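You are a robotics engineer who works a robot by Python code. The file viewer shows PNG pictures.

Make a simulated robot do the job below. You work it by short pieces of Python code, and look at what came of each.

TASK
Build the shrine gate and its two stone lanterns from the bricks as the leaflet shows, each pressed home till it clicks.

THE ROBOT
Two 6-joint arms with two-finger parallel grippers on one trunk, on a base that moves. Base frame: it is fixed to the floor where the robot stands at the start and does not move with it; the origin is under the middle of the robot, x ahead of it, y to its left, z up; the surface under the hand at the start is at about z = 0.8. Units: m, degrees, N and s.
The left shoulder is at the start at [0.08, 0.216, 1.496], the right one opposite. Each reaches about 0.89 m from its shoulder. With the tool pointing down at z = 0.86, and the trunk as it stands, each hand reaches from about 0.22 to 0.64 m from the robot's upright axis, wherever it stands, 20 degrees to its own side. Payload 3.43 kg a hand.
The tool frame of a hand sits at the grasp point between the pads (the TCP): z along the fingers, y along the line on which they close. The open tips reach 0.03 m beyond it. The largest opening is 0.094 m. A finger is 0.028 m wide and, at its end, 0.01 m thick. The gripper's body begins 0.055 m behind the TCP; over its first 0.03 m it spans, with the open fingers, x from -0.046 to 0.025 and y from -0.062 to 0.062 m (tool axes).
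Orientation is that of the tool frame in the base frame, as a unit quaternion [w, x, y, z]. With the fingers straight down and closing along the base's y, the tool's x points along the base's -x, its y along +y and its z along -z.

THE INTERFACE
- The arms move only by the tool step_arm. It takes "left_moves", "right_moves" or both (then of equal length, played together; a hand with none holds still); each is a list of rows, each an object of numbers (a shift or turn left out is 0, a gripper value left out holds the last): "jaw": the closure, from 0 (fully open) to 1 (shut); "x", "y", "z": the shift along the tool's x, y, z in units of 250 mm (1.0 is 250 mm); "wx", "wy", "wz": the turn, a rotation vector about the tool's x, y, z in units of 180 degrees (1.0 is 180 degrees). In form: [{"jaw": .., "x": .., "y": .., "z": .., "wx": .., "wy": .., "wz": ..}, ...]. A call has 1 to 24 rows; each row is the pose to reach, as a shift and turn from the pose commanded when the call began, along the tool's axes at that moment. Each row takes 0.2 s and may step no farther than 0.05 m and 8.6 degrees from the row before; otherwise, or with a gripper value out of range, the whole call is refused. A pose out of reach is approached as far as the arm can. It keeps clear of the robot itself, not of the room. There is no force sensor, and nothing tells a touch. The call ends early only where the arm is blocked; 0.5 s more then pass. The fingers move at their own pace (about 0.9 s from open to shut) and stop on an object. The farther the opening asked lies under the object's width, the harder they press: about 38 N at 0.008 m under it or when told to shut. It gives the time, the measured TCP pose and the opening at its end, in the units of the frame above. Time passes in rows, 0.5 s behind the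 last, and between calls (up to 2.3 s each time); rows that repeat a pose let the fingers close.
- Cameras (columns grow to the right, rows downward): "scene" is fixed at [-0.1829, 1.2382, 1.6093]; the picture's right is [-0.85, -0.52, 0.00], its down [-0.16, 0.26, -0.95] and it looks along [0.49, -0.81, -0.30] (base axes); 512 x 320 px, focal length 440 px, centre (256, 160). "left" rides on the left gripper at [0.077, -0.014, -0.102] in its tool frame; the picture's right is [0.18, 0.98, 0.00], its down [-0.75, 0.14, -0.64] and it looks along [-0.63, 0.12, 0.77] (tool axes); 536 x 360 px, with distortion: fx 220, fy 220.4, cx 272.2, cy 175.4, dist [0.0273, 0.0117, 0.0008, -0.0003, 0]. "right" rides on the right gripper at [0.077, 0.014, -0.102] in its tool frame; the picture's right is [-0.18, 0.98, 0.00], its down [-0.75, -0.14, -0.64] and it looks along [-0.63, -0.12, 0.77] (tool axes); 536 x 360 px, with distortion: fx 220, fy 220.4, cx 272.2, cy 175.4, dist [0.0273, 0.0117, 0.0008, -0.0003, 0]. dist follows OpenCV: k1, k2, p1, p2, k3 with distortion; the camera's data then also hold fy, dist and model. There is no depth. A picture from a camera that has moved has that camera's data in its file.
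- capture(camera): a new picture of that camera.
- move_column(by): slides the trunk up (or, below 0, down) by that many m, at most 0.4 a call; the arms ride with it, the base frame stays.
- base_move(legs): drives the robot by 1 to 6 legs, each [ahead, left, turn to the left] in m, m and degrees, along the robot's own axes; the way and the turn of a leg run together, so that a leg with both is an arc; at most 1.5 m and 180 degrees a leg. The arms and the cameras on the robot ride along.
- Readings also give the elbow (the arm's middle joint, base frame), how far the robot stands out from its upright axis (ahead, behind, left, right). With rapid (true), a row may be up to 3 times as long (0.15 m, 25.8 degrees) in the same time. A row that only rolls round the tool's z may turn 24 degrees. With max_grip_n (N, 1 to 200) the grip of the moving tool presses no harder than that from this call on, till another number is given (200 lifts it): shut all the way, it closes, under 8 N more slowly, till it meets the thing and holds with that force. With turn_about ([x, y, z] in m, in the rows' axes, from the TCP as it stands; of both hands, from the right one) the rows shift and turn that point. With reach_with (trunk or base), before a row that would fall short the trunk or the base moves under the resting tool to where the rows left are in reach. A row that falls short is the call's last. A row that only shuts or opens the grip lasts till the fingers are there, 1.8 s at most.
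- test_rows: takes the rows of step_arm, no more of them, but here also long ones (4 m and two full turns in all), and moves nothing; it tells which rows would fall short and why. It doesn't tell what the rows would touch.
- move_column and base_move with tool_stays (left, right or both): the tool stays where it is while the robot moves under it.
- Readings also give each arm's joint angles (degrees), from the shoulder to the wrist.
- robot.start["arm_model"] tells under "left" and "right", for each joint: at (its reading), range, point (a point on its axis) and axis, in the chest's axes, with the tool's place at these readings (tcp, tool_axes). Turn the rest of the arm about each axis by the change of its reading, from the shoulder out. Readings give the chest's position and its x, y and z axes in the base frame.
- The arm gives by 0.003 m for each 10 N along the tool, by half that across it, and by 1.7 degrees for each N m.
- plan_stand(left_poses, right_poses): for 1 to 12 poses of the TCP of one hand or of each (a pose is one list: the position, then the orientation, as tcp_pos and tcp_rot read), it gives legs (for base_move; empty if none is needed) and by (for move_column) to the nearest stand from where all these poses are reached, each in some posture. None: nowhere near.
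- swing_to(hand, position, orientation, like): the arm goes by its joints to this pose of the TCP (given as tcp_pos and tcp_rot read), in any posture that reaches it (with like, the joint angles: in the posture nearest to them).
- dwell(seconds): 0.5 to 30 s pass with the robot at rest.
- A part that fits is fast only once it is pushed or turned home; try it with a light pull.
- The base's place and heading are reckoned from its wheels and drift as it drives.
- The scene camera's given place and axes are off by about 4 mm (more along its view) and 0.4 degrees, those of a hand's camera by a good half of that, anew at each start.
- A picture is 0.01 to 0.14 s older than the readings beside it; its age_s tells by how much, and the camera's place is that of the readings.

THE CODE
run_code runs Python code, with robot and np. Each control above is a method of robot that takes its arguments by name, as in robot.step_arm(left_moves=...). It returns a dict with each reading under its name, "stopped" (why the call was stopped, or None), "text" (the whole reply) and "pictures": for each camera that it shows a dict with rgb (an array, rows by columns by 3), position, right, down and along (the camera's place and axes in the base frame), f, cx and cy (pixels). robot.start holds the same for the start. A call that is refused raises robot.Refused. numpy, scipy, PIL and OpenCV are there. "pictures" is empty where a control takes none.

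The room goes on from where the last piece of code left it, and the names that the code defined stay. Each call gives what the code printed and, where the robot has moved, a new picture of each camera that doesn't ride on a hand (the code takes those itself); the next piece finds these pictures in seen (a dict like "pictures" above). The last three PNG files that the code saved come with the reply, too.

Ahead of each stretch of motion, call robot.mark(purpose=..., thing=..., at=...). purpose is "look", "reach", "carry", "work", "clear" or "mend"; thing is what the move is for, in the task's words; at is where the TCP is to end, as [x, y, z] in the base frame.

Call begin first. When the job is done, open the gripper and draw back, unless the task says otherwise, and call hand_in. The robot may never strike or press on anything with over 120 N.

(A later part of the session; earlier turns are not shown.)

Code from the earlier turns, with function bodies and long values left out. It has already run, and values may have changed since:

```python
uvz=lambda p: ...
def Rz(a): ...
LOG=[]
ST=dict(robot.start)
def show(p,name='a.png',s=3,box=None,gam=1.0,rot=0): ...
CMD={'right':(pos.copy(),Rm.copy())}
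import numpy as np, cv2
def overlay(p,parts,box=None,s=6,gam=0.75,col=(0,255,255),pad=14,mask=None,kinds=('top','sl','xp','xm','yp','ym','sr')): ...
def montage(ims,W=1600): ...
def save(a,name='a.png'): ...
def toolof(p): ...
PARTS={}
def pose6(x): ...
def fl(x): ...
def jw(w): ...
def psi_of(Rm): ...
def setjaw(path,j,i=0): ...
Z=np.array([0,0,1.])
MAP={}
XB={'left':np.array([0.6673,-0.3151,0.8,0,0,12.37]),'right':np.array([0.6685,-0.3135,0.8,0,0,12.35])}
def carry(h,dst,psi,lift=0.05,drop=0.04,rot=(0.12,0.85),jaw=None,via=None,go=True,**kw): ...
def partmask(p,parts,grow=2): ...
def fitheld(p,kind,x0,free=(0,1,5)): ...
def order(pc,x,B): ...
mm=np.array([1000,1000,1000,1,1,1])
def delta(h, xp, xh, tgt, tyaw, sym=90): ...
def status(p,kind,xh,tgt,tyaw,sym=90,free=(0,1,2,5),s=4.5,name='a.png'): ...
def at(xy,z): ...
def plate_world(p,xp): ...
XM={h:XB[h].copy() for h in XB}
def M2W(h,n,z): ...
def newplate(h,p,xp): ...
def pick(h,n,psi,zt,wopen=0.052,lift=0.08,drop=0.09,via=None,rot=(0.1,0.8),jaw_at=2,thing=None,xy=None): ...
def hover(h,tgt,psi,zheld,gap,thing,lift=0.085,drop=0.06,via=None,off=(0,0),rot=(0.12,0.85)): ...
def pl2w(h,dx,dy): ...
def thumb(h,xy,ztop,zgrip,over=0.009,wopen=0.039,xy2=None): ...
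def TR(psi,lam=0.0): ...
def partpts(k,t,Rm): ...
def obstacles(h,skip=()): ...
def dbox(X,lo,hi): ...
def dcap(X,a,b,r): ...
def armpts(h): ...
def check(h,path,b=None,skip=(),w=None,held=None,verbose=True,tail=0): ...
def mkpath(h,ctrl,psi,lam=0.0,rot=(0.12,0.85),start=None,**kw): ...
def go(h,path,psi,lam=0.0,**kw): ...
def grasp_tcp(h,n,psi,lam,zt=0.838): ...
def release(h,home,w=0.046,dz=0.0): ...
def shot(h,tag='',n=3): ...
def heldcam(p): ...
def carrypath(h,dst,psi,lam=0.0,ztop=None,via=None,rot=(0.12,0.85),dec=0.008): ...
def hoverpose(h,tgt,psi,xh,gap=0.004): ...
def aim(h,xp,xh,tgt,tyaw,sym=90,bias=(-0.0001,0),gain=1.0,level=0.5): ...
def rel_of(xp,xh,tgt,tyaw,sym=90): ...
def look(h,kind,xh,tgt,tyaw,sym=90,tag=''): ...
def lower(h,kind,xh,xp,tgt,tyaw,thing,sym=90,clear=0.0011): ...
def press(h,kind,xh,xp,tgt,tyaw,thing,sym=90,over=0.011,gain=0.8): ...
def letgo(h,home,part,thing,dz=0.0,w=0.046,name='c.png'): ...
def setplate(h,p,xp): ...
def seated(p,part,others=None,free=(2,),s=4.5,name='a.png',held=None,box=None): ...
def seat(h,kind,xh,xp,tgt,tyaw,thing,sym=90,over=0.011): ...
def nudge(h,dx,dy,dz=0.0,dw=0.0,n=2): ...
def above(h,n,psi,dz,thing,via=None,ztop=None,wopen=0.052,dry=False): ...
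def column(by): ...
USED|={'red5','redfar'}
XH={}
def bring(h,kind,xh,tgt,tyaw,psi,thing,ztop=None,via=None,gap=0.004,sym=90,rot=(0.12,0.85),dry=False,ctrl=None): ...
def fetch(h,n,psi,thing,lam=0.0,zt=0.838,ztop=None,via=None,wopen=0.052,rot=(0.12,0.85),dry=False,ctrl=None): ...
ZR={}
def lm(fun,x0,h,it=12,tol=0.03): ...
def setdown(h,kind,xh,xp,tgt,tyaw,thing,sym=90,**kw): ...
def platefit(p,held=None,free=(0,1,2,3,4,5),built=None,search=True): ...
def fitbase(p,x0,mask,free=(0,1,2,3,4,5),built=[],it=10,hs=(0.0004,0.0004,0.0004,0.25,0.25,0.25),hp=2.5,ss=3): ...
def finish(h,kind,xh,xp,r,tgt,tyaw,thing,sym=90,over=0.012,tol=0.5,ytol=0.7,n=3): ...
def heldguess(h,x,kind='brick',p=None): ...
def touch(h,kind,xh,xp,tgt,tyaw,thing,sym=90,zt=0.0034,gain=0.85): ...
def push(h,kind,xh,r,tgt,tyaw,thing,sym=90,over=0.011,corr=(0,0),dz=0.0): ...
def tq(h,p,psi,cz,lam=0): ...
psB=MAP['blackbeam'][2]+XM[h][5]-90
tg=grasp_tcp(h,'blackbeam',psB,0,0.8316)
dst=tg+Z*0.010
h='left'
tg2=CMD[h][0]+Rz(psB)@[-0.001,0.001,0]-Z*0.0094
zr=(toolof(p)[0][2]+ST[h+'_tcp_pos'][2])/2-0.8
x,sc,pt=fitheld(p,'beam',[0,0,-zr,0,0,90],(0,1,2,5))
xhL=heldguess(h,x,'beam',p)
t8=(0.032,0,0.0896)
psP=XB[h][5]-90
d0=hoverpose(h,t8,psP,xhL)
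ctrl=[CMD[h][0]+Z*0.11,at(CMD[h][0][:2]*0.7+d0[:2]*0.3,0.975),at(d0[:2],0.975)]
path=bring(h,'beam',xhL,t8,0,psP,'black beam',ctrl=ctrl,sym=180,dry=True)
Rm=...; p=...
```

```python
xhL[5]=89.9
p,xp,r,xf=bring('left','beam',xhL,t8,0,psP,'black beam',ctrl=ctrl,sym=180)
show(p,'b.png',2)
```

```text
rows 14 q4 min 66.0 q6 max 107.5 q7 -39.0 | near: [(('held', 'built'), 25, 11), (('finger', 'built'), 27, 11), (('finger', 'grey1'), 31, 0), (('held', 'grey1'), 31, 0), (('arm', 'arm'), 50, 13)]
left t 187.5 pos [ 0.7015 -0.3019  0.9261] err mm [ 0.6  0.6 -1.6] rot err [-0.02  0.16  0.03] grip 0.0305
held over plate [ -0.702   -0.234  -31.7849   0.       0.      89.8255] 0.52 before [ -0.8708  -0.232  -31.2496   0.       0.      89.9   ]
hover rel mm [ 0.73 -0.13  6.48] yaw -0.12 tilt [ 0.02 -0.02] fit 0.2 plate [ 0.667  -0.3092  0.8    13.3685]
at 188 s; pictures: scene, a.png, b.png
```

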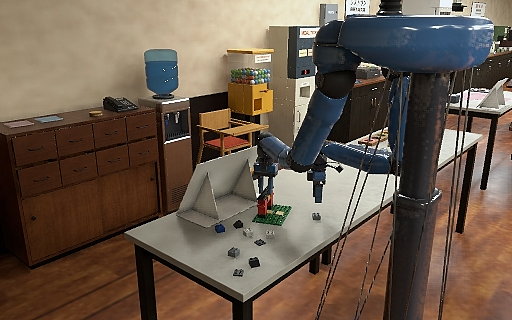

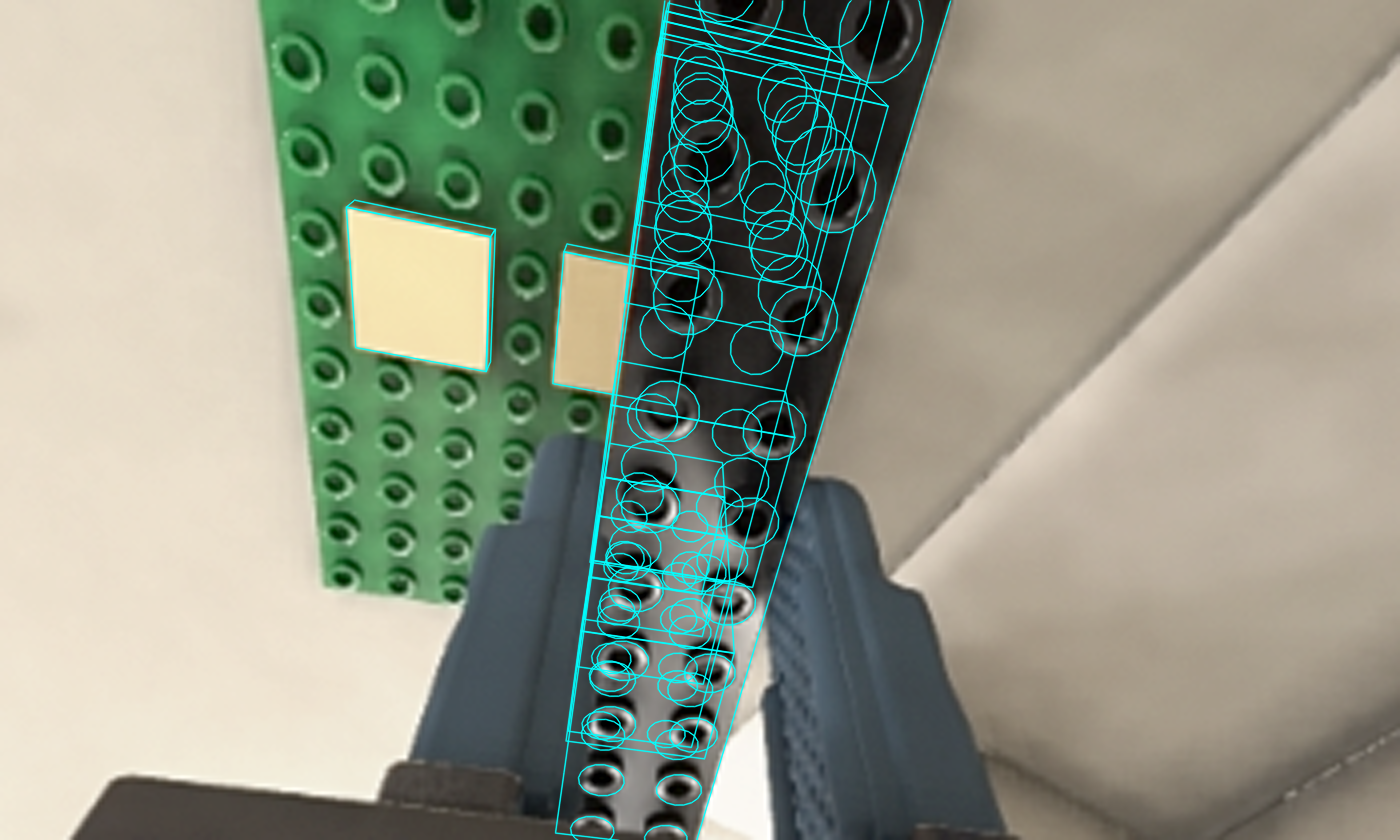

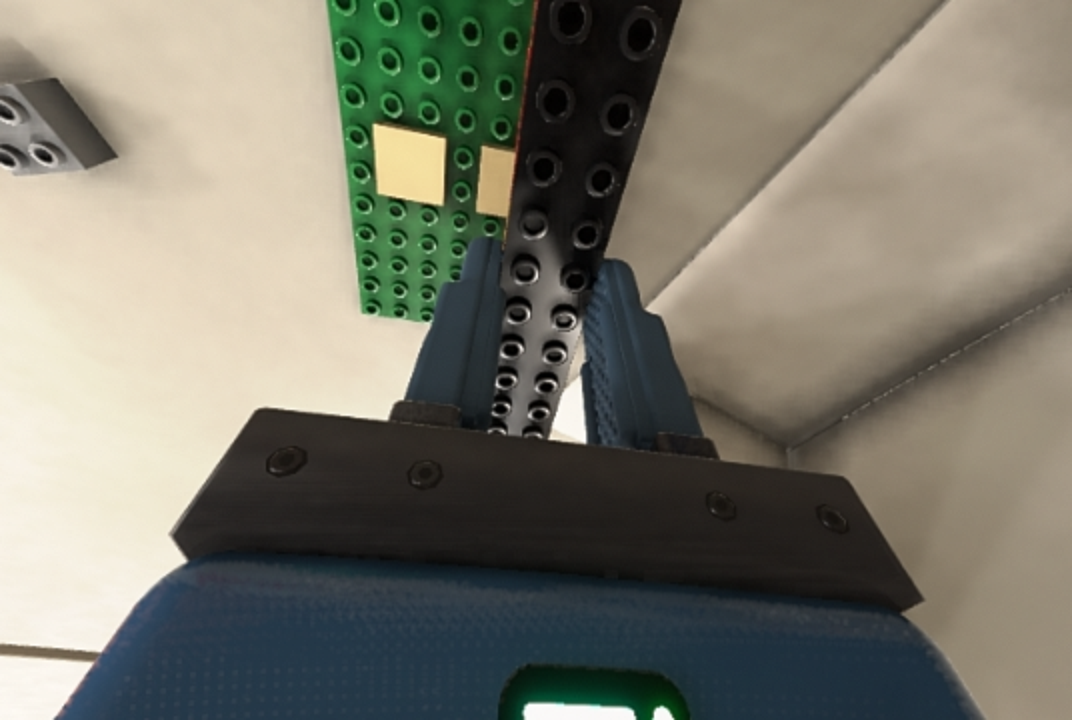

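```python
home,p,xp,r=touch('left','beam',xhL,xp,t8,0,'black beam',sym=180)
```

```text
shift mm [-0.6435 -0.3634 -7.0146] turn 0.04 tilt [ 0.02 -0.02]
left t 188.3 pos [ 0.7004 -0.3035  0.9242] err mm [ 0.1 -0.6  0.1] rot err [ 0.    0.   -0.09] grip 0.0305
touch rel mm [ 0.12 -0.12  5.18] yaw 0.1 tilt [-0.11 -0.13] fit 0.2 plate [ 0.6669 -0.3096  0.7996 13.2399]
at 188 s; pictures: scene
```

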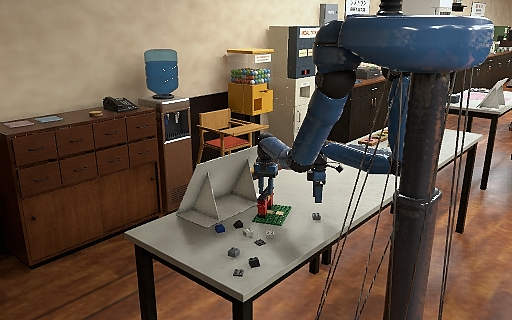

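```python
home,p,xp,r=push('left','beam',xhL,r,t8,0,'black beam',sym=180,over=0.011,corr=(-0.1,0),dz=0.0)
x,sc,pt=fitheld(p,'beam',xhL,(0,1,2,3,4,5));print(x*mm,sc)
```

```text
left t 189.6 pos [ 0.6996 -0.3033  0.9214] err mm [-0.6 -0.4 13.4] rot err [-0.03 -0.41 -0.  ] grip 0.0305
pressed rel mm [ 0.3  -0.2   0.79] yaw 0.02 tilt [-0.48  0.21] fit 0.2 plate [ 0.6672 -0.3091  0.7998 13.2196]
[ -0.6701  -0.0439 -31.6166   0.9697   0.2796  89.8898] 0.5259547624295248
at 190 s; pictures: scene, a.png
```

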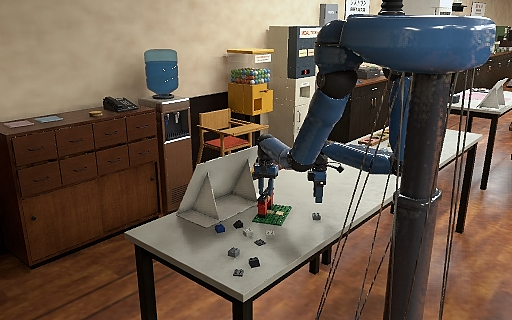

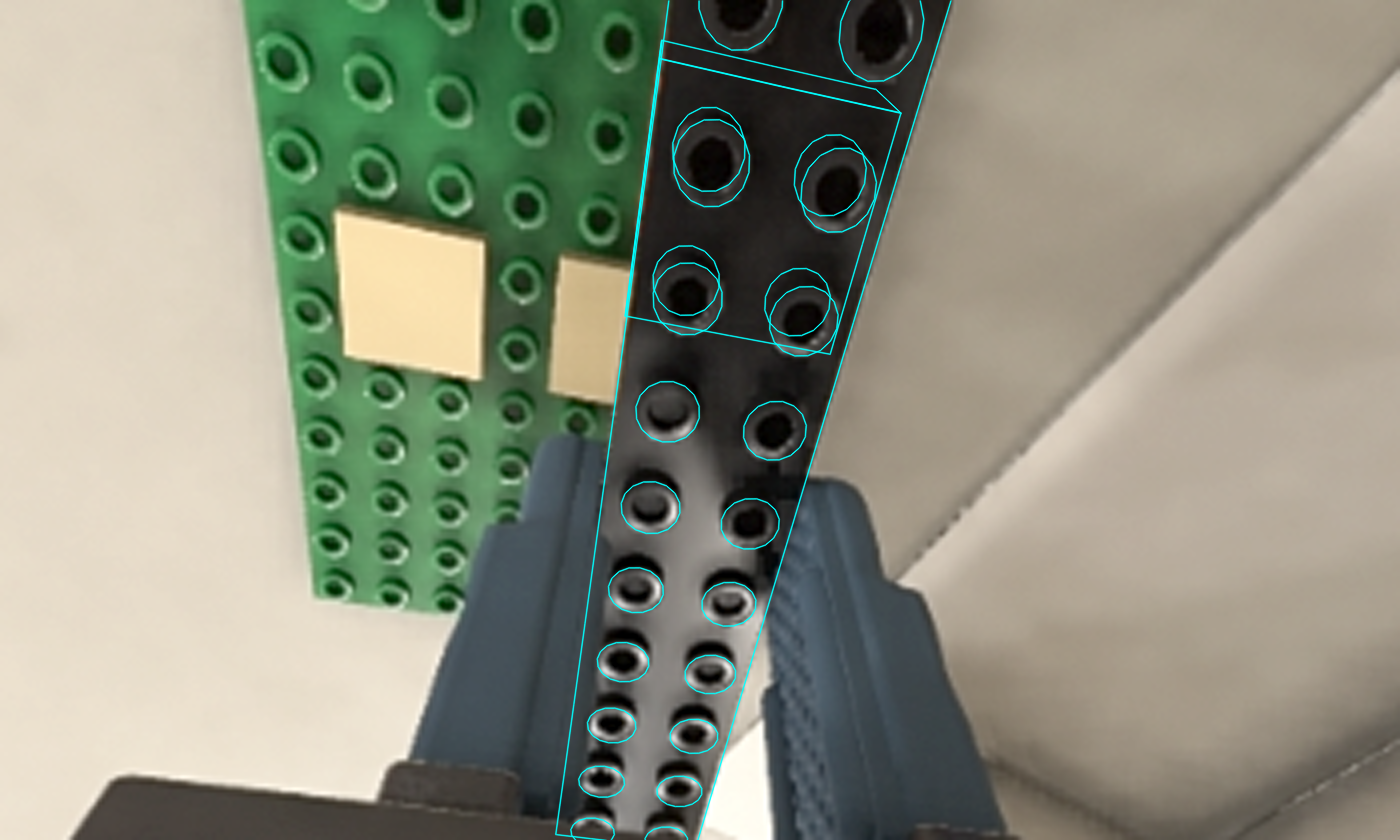

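```python
bbeam=('beam',np.array(t8),np.eye(3))
seated(p,bbeam,name='a.png',box=(150,0,420,230))
pr=shot('right','side');show(pr,'b.png',2)
show(p,'c.png',6,box=(200,0,340,150),gam=0.6)
```

```text
seated beam height over home mm 0.18 fit 0.51 | tcp in plate [ 32.   -0.5 121.2] 0.34
at 190 s; pictures: a.png, b.png, c.png
```

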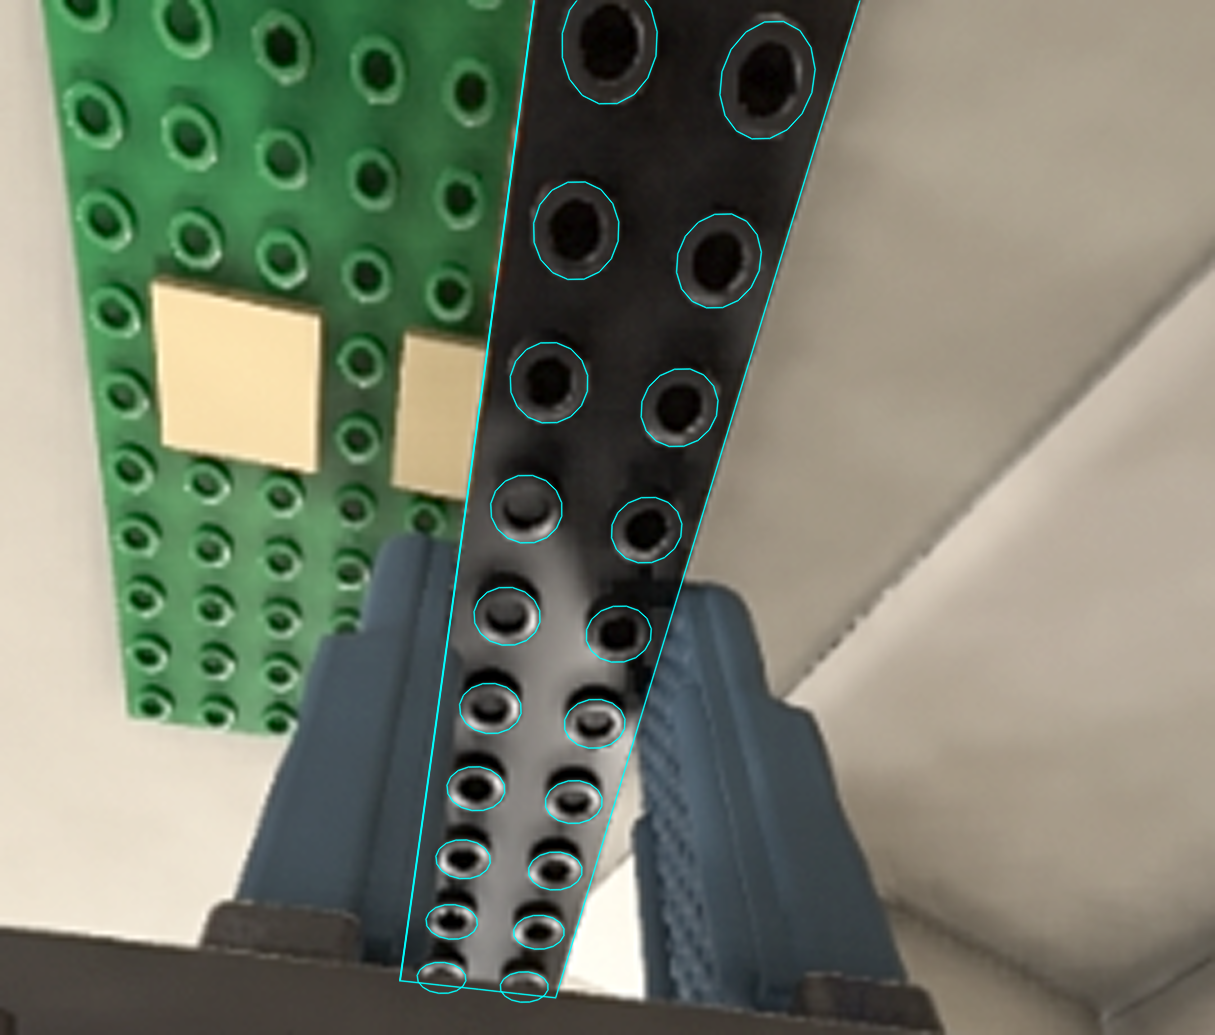

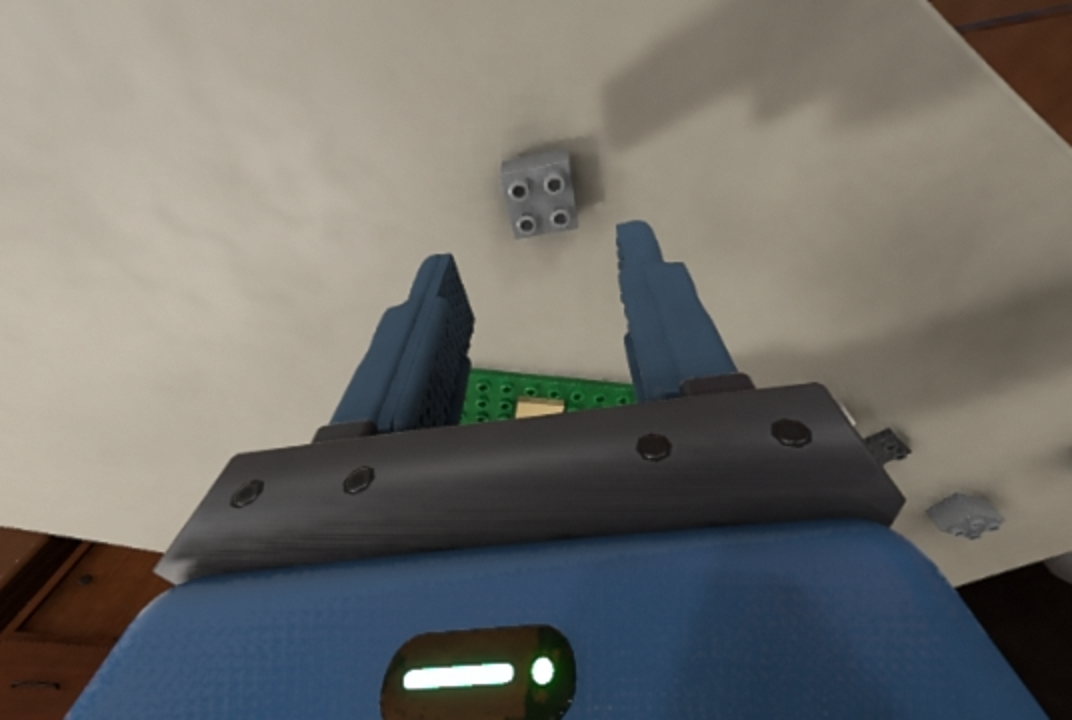

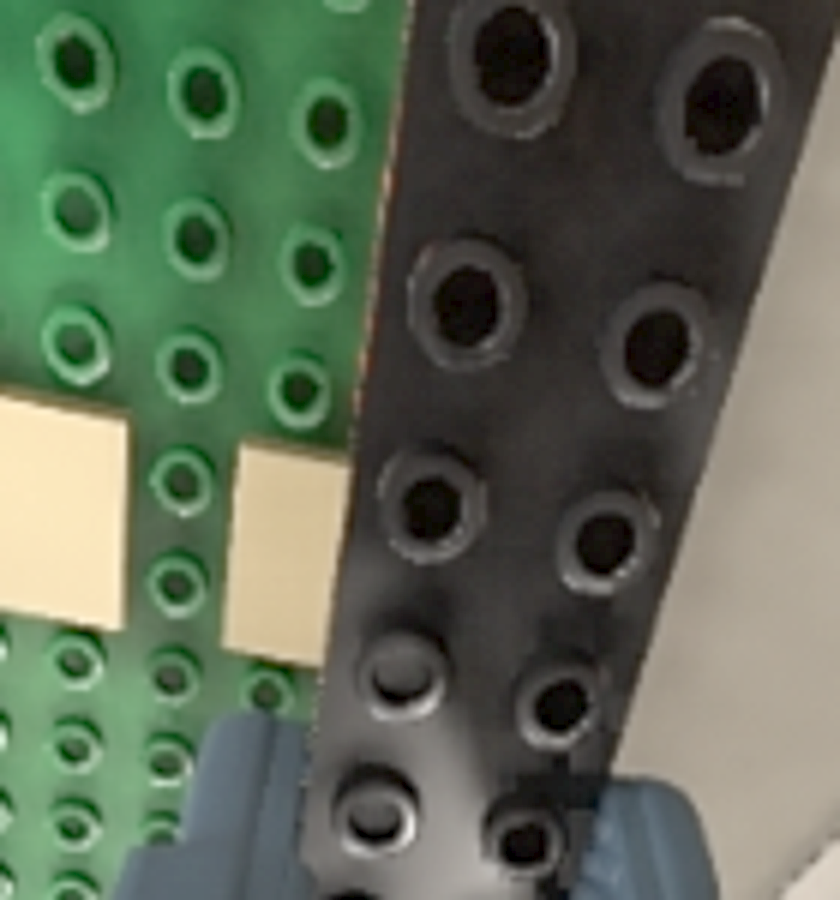

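```python
o=letgo('left',home,bbeam,'black beam',dz=0.0005)
h='left';psS=MAP['slope1'][2]+XM[h][5]-180;tg=grasp_tcp(h,'slope1',psS,0,0.834)
ctrl=[CMD[h][0]+Z*0.055,at(CMD[h][0][:2]*0.7+tg[:2]*0.3,0.965),at(tg[:2],0.92)]
path=fetch(h,'slope1',psS,'black slope',zt=0.834,ctrl=ctrl,dry=True)
for p,Rm,j in path: print(uvz(p).round(3),round(psi_of(Rm)),j)
```

```text
left t 190.7 pos [ 0.7003 -0.3032  0.9189] err mm [ 0.1 -0.3 -0.6] rot err [ 0.16  0.02 -0.09] grip 0.0456
seated beam height over home mm 0.29 fit 0.58 | tcp in plate [ 32.1  -0.5 119.2] 0.4
plate [ 0.6696 -0.3093 13.1976]
rows 15 q4 min 70.0 q6 max 107.7 q7 -56.0 | near: [(('finger', 'built'), 11, 0), (('finger', 'dg2'), 17, 14), (('finger', 'grey1'), 51, 10), (('arm', 'arm'), 53, 0), (('body', 'stand'), 65, 0)]
[ 0.739 -0.172  0.936] -77 None
[ 0.72  -0.145  0.949] -75 None
[ 0.695 -0.108  0.953] -71 0.44680851063829785
[ 0.669 -0.071  0.951] -68 0.44680851063829785
[ 0.643 -0.034  0.947] -64 0.44680851063829785
[0.618 0.003 0.94 ] -60 0.44680851063829785
[0.592 0.04  0.932] -56 0.44680851063829785
[0.567 0.076 0.922] -52 0.44680851063829785
[0.543 0.112 0.909] -48 0.44680851063829785
[0.522 0.141 0.894] -44 0.44680851063829785
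[0.507 0.163 0.876] -41 0.44680851063829785
[0.5   0.173 0.856] -40 0.44680851063829785
[0.499 0.175 0.84 ] -40 0.44680851063829785
[0.499 0.175 0.832] -40 0.44680851063829785
[0.499 0.175 0.832] -40 1.0
at 191 s; pictures: scene, c.png
```

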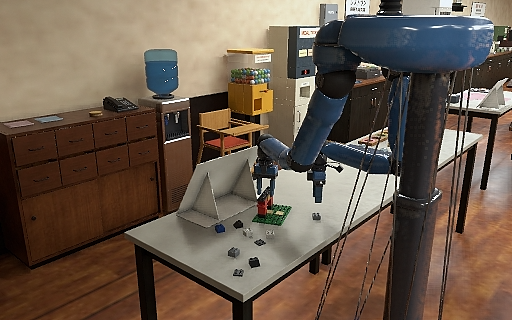

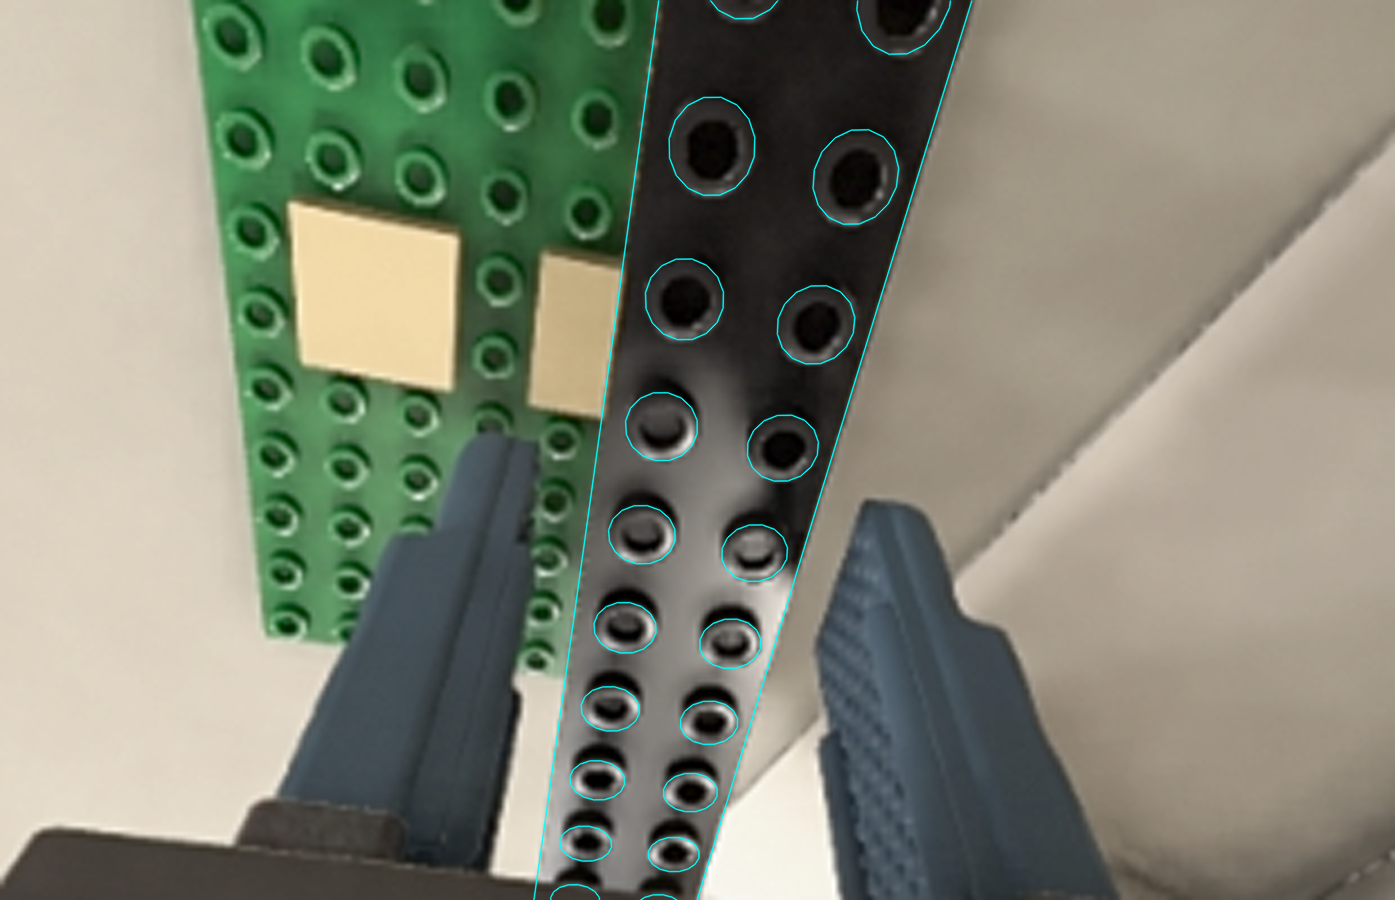

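```python
def px(p,X):
    d=np.array(X)-p['position'];z=d@p['along'];return np.array([p['cx']+p['f']*(d@p['right'])/z,p['cy']+p['f']*(d@p['down'])/z]),z
ims=[]
for n in ('slope1','slope2','dg1','dg2'):
    c=[]
    for q in LOG:
        if q.get('rgb') is None or q.get('cam')!='left': continue
        u,z=px(q,M2W('left',n,0.81))
        if z>0.05 and 30<u[0]<500 and 25<u[1]<(175 if 100<u[0]<440 else 230): c.append((z,q['id'],q))
    c.sort(key=lambda t:t[0]);print(n,[(round(z,2),i,q['tag']) for z,i,q in c[:6]])
    for z,i,q in c[:2]:
        ims.append(overlay(q,[(PARTS[n]['kind'],M2W('left',n,0.8),Rz(MAP[n][2]+XM['left'][5]))],s=5,gam=0.55))
save(montage(ims),'a.png')
```

```text
slope1 [(np.float64(0.13), 20, 'grip tan2'), (np.float64(0.15), 19, 'hover tan2'), (np.float64(0.16), 238, 'over blackbeam'), (np.float64(0.33), 0, 'start')]
slope2 [(np.float64(0.29), 17, 'low'), (np.float64(0.35), 13, 'stand'), (np.float64(0.35), 15, 'stand'), (np.float64(0.44), 0, 'start')]
dg1 [(np.float64(0.35), 0, 'start')]
dg2 [(np.float64(0.15), 19, 'hover tan2'), (np.float64(0.35), 0, 'start')]
at 191 s; pictures: a.png
```

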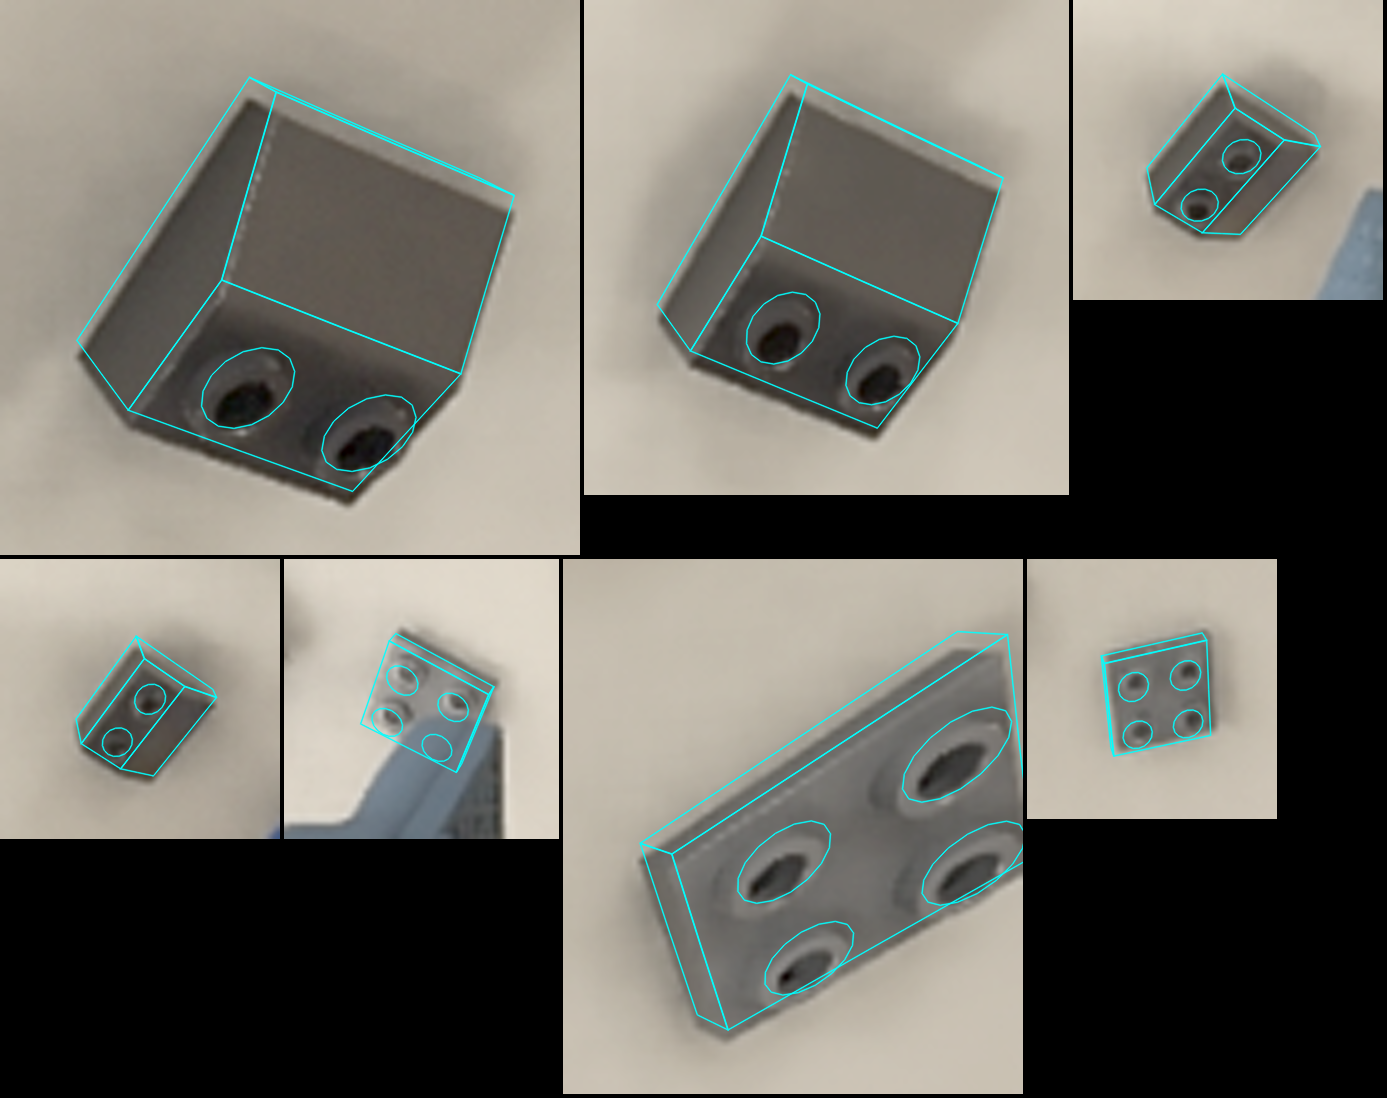

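```python
h='left';ctrl=[CMD[h][0]+Z*0.07,at(CMD[h][0][:2]*0.7+tg[:2]*0.3,0.96),at(tg[:2],0.92)]
x,gL=fetch(h,'slope1',psS,'black slope',zt=0.834,ctrl=ctrl,wopen=0.05);XH[h]=x
xhL=heldguess(h,x,'slope',gL)
t9R=(0.032,-0.048,0.096);t9L=(0.032,0.048,0.096);psP=XB[h][5]-90
d0=hoverpose(h,t9R,psP,xhL);print(d0)
ctrl=[CMD[h][0]+Z*0.10,at(CMD[h][0][:2]*0.5+d0[:2]*0.5,0.97),at(d0[:2],0.985)]
path=bring(h,'slope',xhL,t9R,90,psP,'black slope',ctrl=ctrl,sym=360,dry=True)
for p,Rm,j in path: print(uvz(p).round(3),round(psi_of(Rm)),j)
```

```text
rows 15 q4 min 70.0 q6 max 108.1 q7 -56.0 | near: [(('finger', 'built'), 12, 0), (('finger', 'dg2'), 18, 14), (('finger', 'grey1'), 51, 10), (('arm', 'arm'), 52, 0), (('body', 'stand'), 64, 0)]
left t 195.0 pos [0.5219 0.0864 0.8353] err mm [0.3 0.7 2.8] rot err [0.08 0.22 0.15] grip 0.0308
held free [  0.8299  -0.2476 -34.2975   0.       0.     179.8536] 0.39 z by readings 34.96
held taken as [  0.6823  -0.2886 -34.0263   0.       0.     180.08  ]
[ 0.7119 -0.348   0.9369]
rows 16 q4 min 55.0 q6 max 109.8 q7 -36.0 | near: [(('held', 'built'), 24, 13), (('finger', 'built'), 29, 13), (('finger', 'dg2'), 30, 0), (('arm', 'arm'), 32, 15), (('held', 'dg2'), 36, 0)]
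[0.5   0.173 0.849] -40 None
[0.51  0.157 0.876] -40 None
[0.53  0.129 0.901] -41 None
[0.551 0.096 0.918] -43 None
[0.574 0.063 0.931] -46 None
[0.596 0.028 0.942] -49 None
[ 0.62  -0.006  0.951] -52 None
[ 0.643 -0.041  0.959] -55 None
[ 0.666 -0.076  0.965] -58 None
[ 0.69  -0.111  0.97 ] -62 None
[ 0.713 -0.147  0.973] -66 None
[ 0.734 -0.177  0.974] -70 None
[ 0.75  -0.202  0.971] -74 None
[ 0.76  -0.217  0.959] -77 None
[ 0.761 -0.219  0.944] -77 None
[ 0.761 -0.219  0.937] -77 None
at 195 s; pictures: scene, b.png
```

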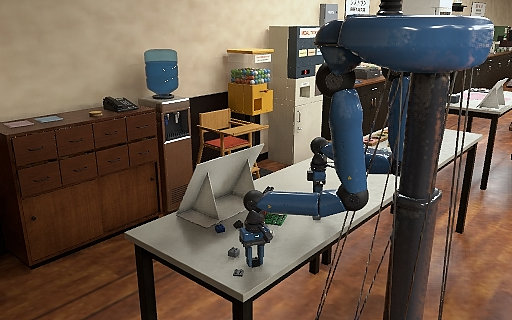

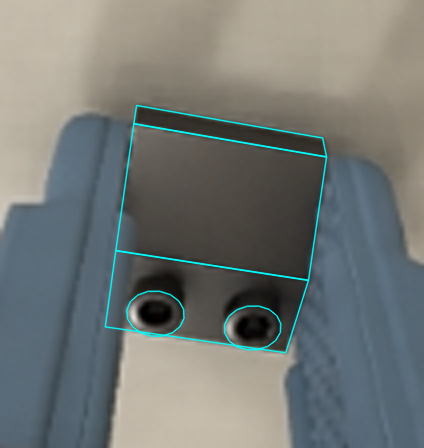

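```python
p,xp,r,xf=bring('left','slope',xhL,t9R,90,psP,'black slope',ctrl=ctrl,sym=360)
xp_,sc,pp,pc,m=platefit(p,('slope',*pose6(xhL)))
save(overlay(pc,[q for q in pp if q[0]=='beam'][-1:]+[('slope',*pose6(xhL))],box=(100,10,450,220),s=4))
```

```text
rows 16 q4 min 55.0 q6 max 109.8 q7 -36.0 | near: [(('held', 'built'), 24, 13), (('finger', 'built'), 29, 13), (('finger', 'dg2'), 30, 0), (('arm', 'arm'), 32, 15), (('held', 'dg2'), 36, 0)]
left t 198.6 pos [ 0.7133 -0.3475  0.9372] err mm [1.4 0.5 0.3] rot err [ 0.02 -0.16  0.13] grip 0.0308
held over plate [  0.6353  -0.1197 -33.6993   0.       0.     179.0727] 0.47 before [  0.6823  -0.2886 -34.0263   0.       0.     180.08  ]
hover rel mm [0.44 0.94 6.92] yaw -0.65 tilt [-0.06  0.05] fit 0.24 plate [ 0.6687 -0.3111  0.8014 12.9791]
at 199 s; pictures: scene, a.png
```

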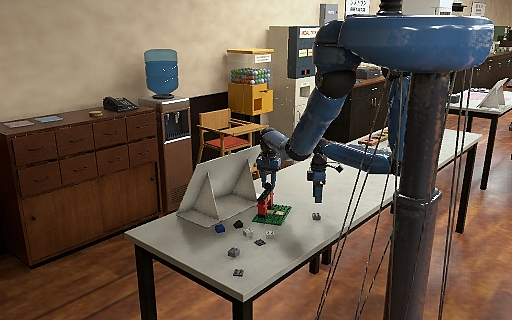

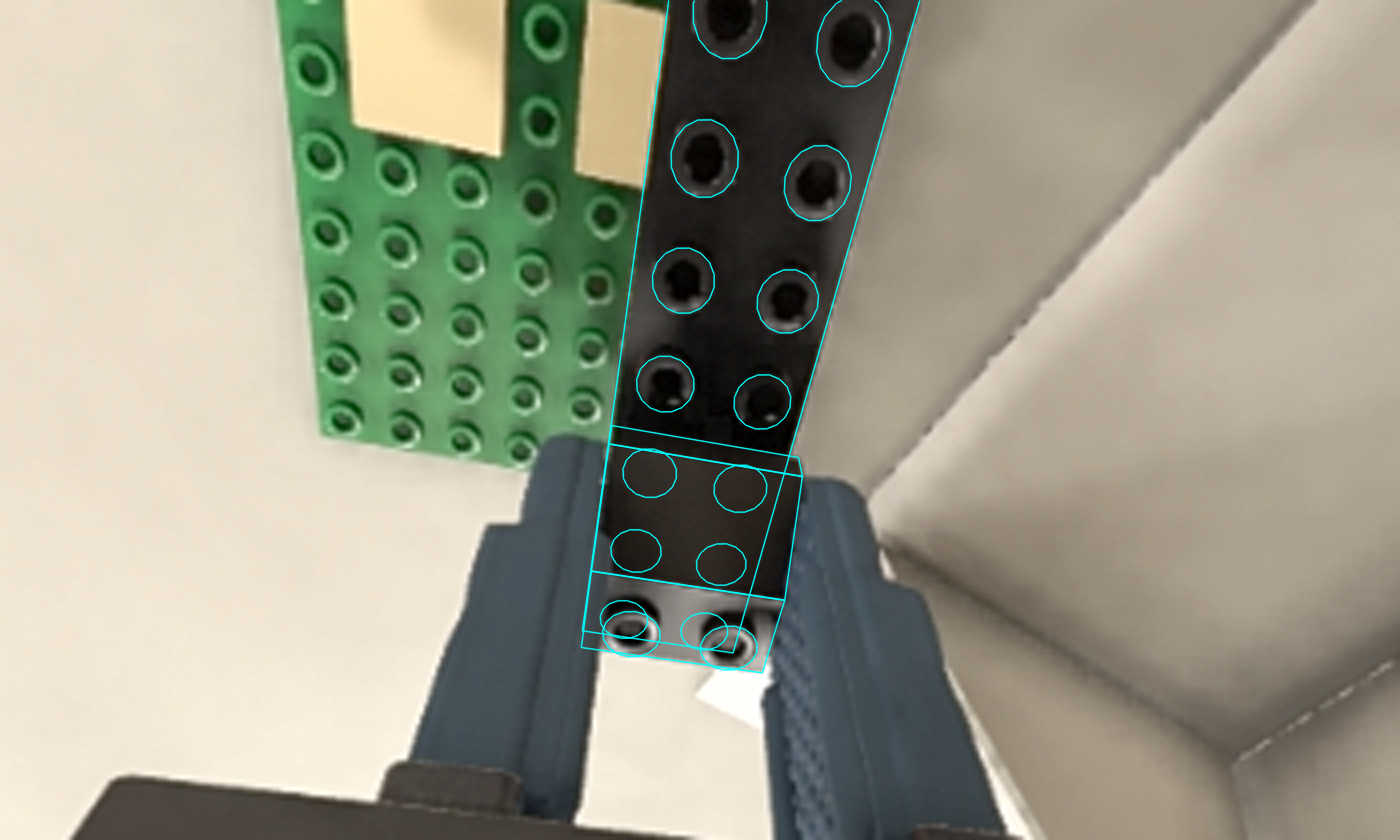

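```python
print([(q['id'],q['cam'],q['tag']) for q in LOG if q.get('rgb') is not None][:30])
import os;print(sorted(os.listdir('.')))
```

```text
[(0, 'left', 'start'), (1, 'right', 'start'), (2, 'scene', 'start'), (3, 'right', 'end'), (4, 'left', 'end'), (5, 'right', 'leaf1'), (6, 'right', 'leaf1'), (7, 'right', 'leaf2'), (8, 'right', 'leaf2'), (9, 'right', 'hover blackfar'), (10, 'right', 'hover blackfar'), (11, 'right', 'gripped blackfar'), (12, 'right', 'held blackfar'), (13, 'left', 'stand'), (14, 'right', 'stand'), (15, 'left', 'stand'), (16, 'right', 'stand'), (17, 'left', 'low'), (18, 'right', 'low'), (19, 'left', 'hover tan2'), (20, 'left', 'grip tan2'), (21, 'left', 'hover tileA'), (22, 'left', 'set tileA'), (23, 'left', 'eased tileA'), (24, 'left', 'pressed tileA'), (25, 'left', 'thumb tileA'), (26, 'left', 'grip tan1'), (27, 'left', 'hover tan tile'), (28, 'left', 'near tileB'), (29, 'left', 'in tileB')]
['.link', '.mark', '.new', '.shown', 'a.png', 'b.png', 'c.png', 'left.png', 'now.json', 'pics', 'printed.txt', 'right.png', 'scene.png']
at 199 s; pictures: none, as the robot has not moved
```

```python
show(LOG[6],'a.png',3);show(LOG[8],'b.png',3)
```

```text
at 199 s; pictures: a.png, b.png
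```

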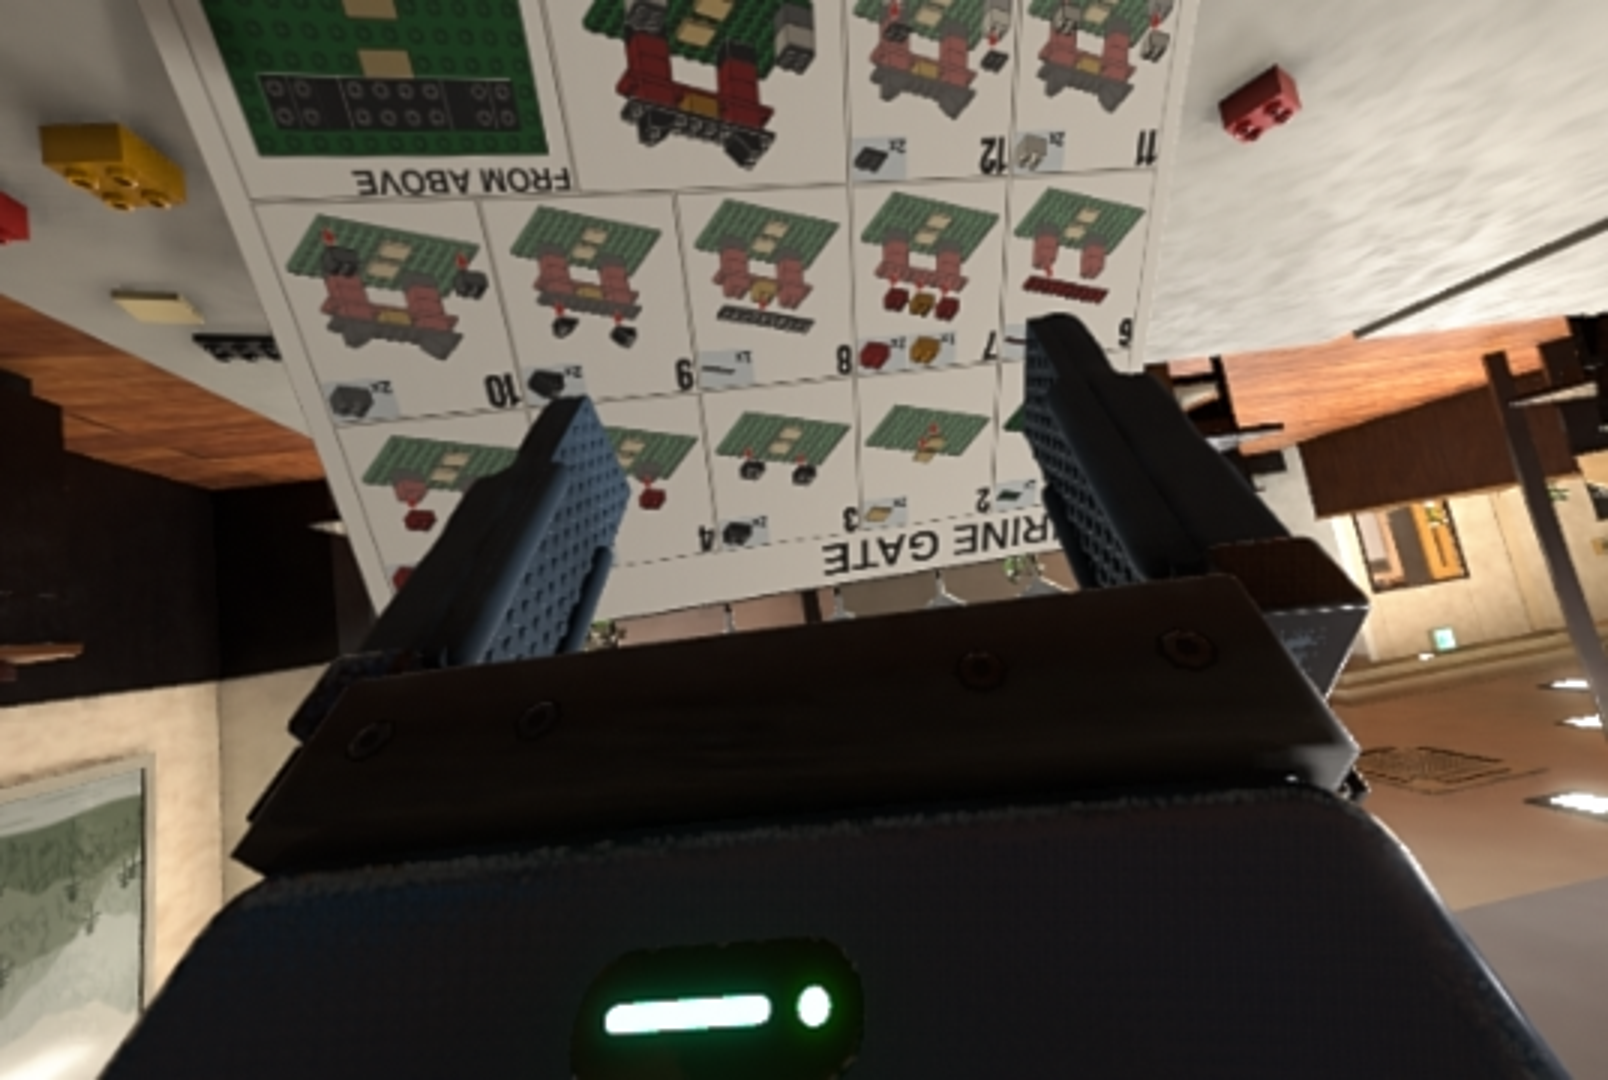

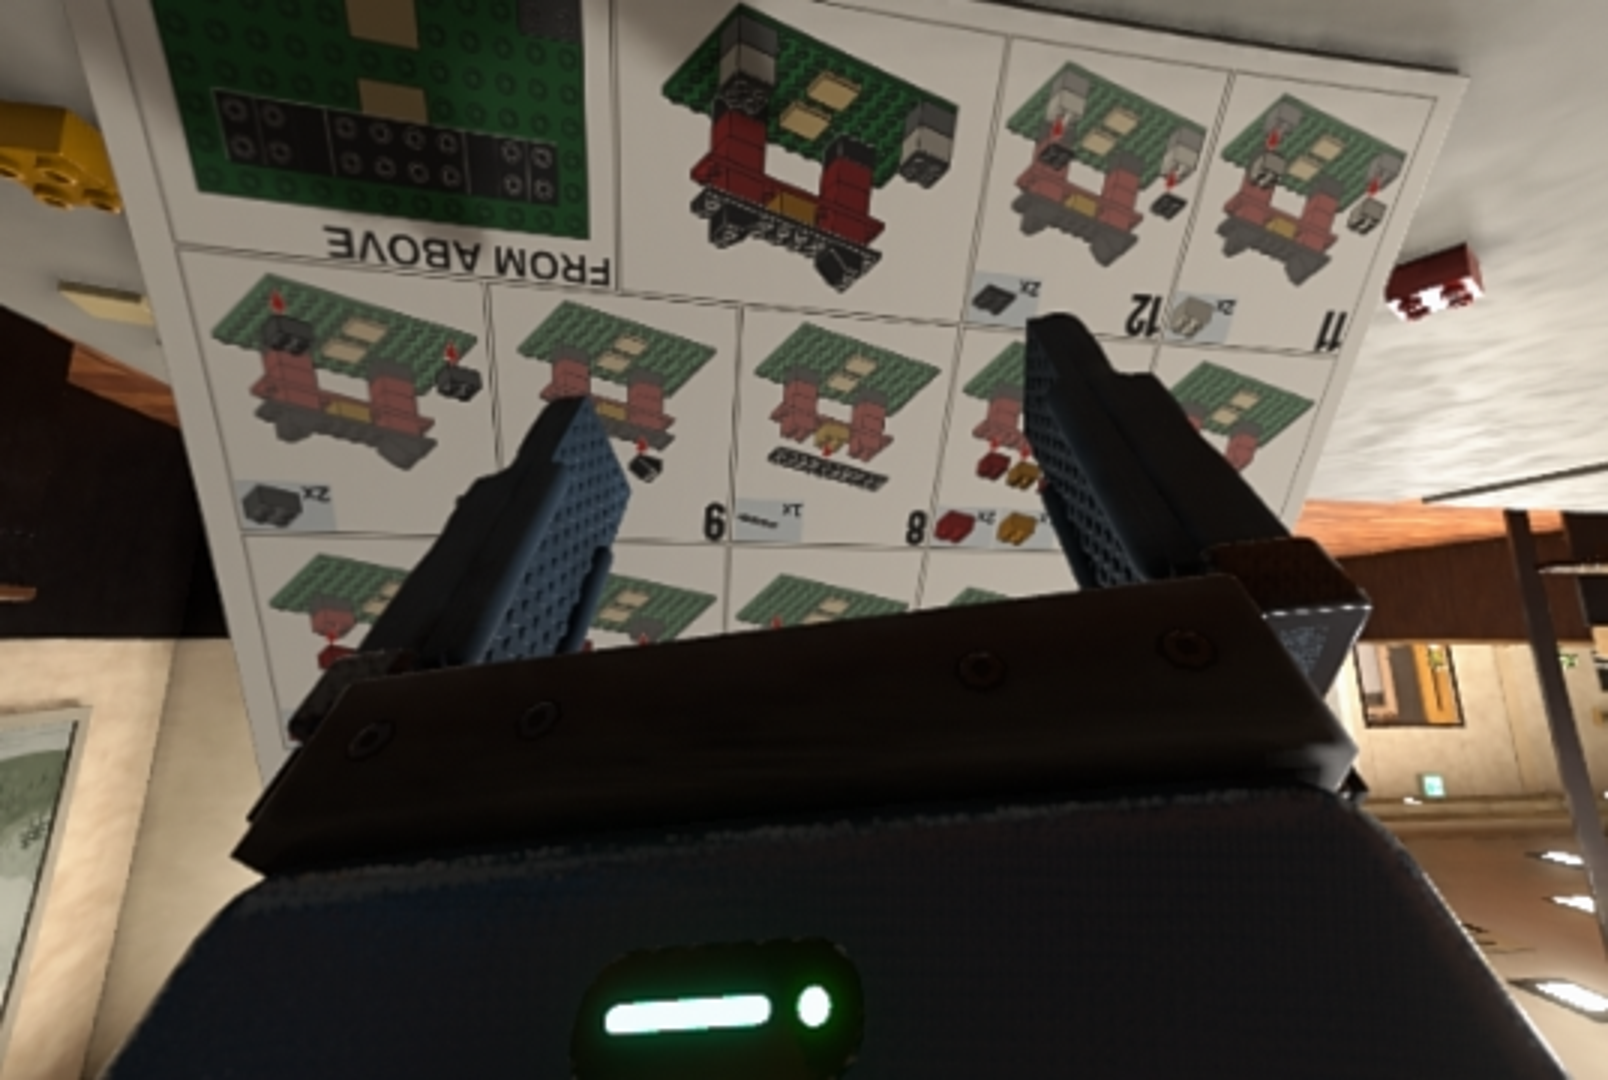

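```python
xhL[5]=179.9
home,p,xp,r=setdown('left','slope',xhL,xp,t9R,90,'black slope',sym=360,over=0.011)
```

```text
shift mm [-0.0663 -1.099  -6.596 ] turn -0.15 tilt [-0.06  0.05]
left t 199.5 pos [ 0.7114 -0.3485  0.9346] err mm [-0.4  0.6  0.9] rot err [ 0.02 -0.16  0.28] grip 0.0308
touch rel mm [ 0.06 -0.16  4.13] yaw 0.01 tilt [-0.21  0.28] fit 0.24 plate [ 0.6683 -0.3095  0.8004 13.1344]
   error [0.11 0.19] 0.01
left t 200.7 pos [ 0.713  -0.3491  0.9297] err mm [ 1.2  0.1 11.4] rot err [-0.07 -0.09  0.28] grip 0.0308
pressed rel mm [ 0.11 -0.32 -0.24] yaw 0.1 tilt [-0.22  0.19] fit 0.24 plate [ 0.6685 -0.311   0.8001 13.1753]
at 201 s; pictures: scene, a.png
```

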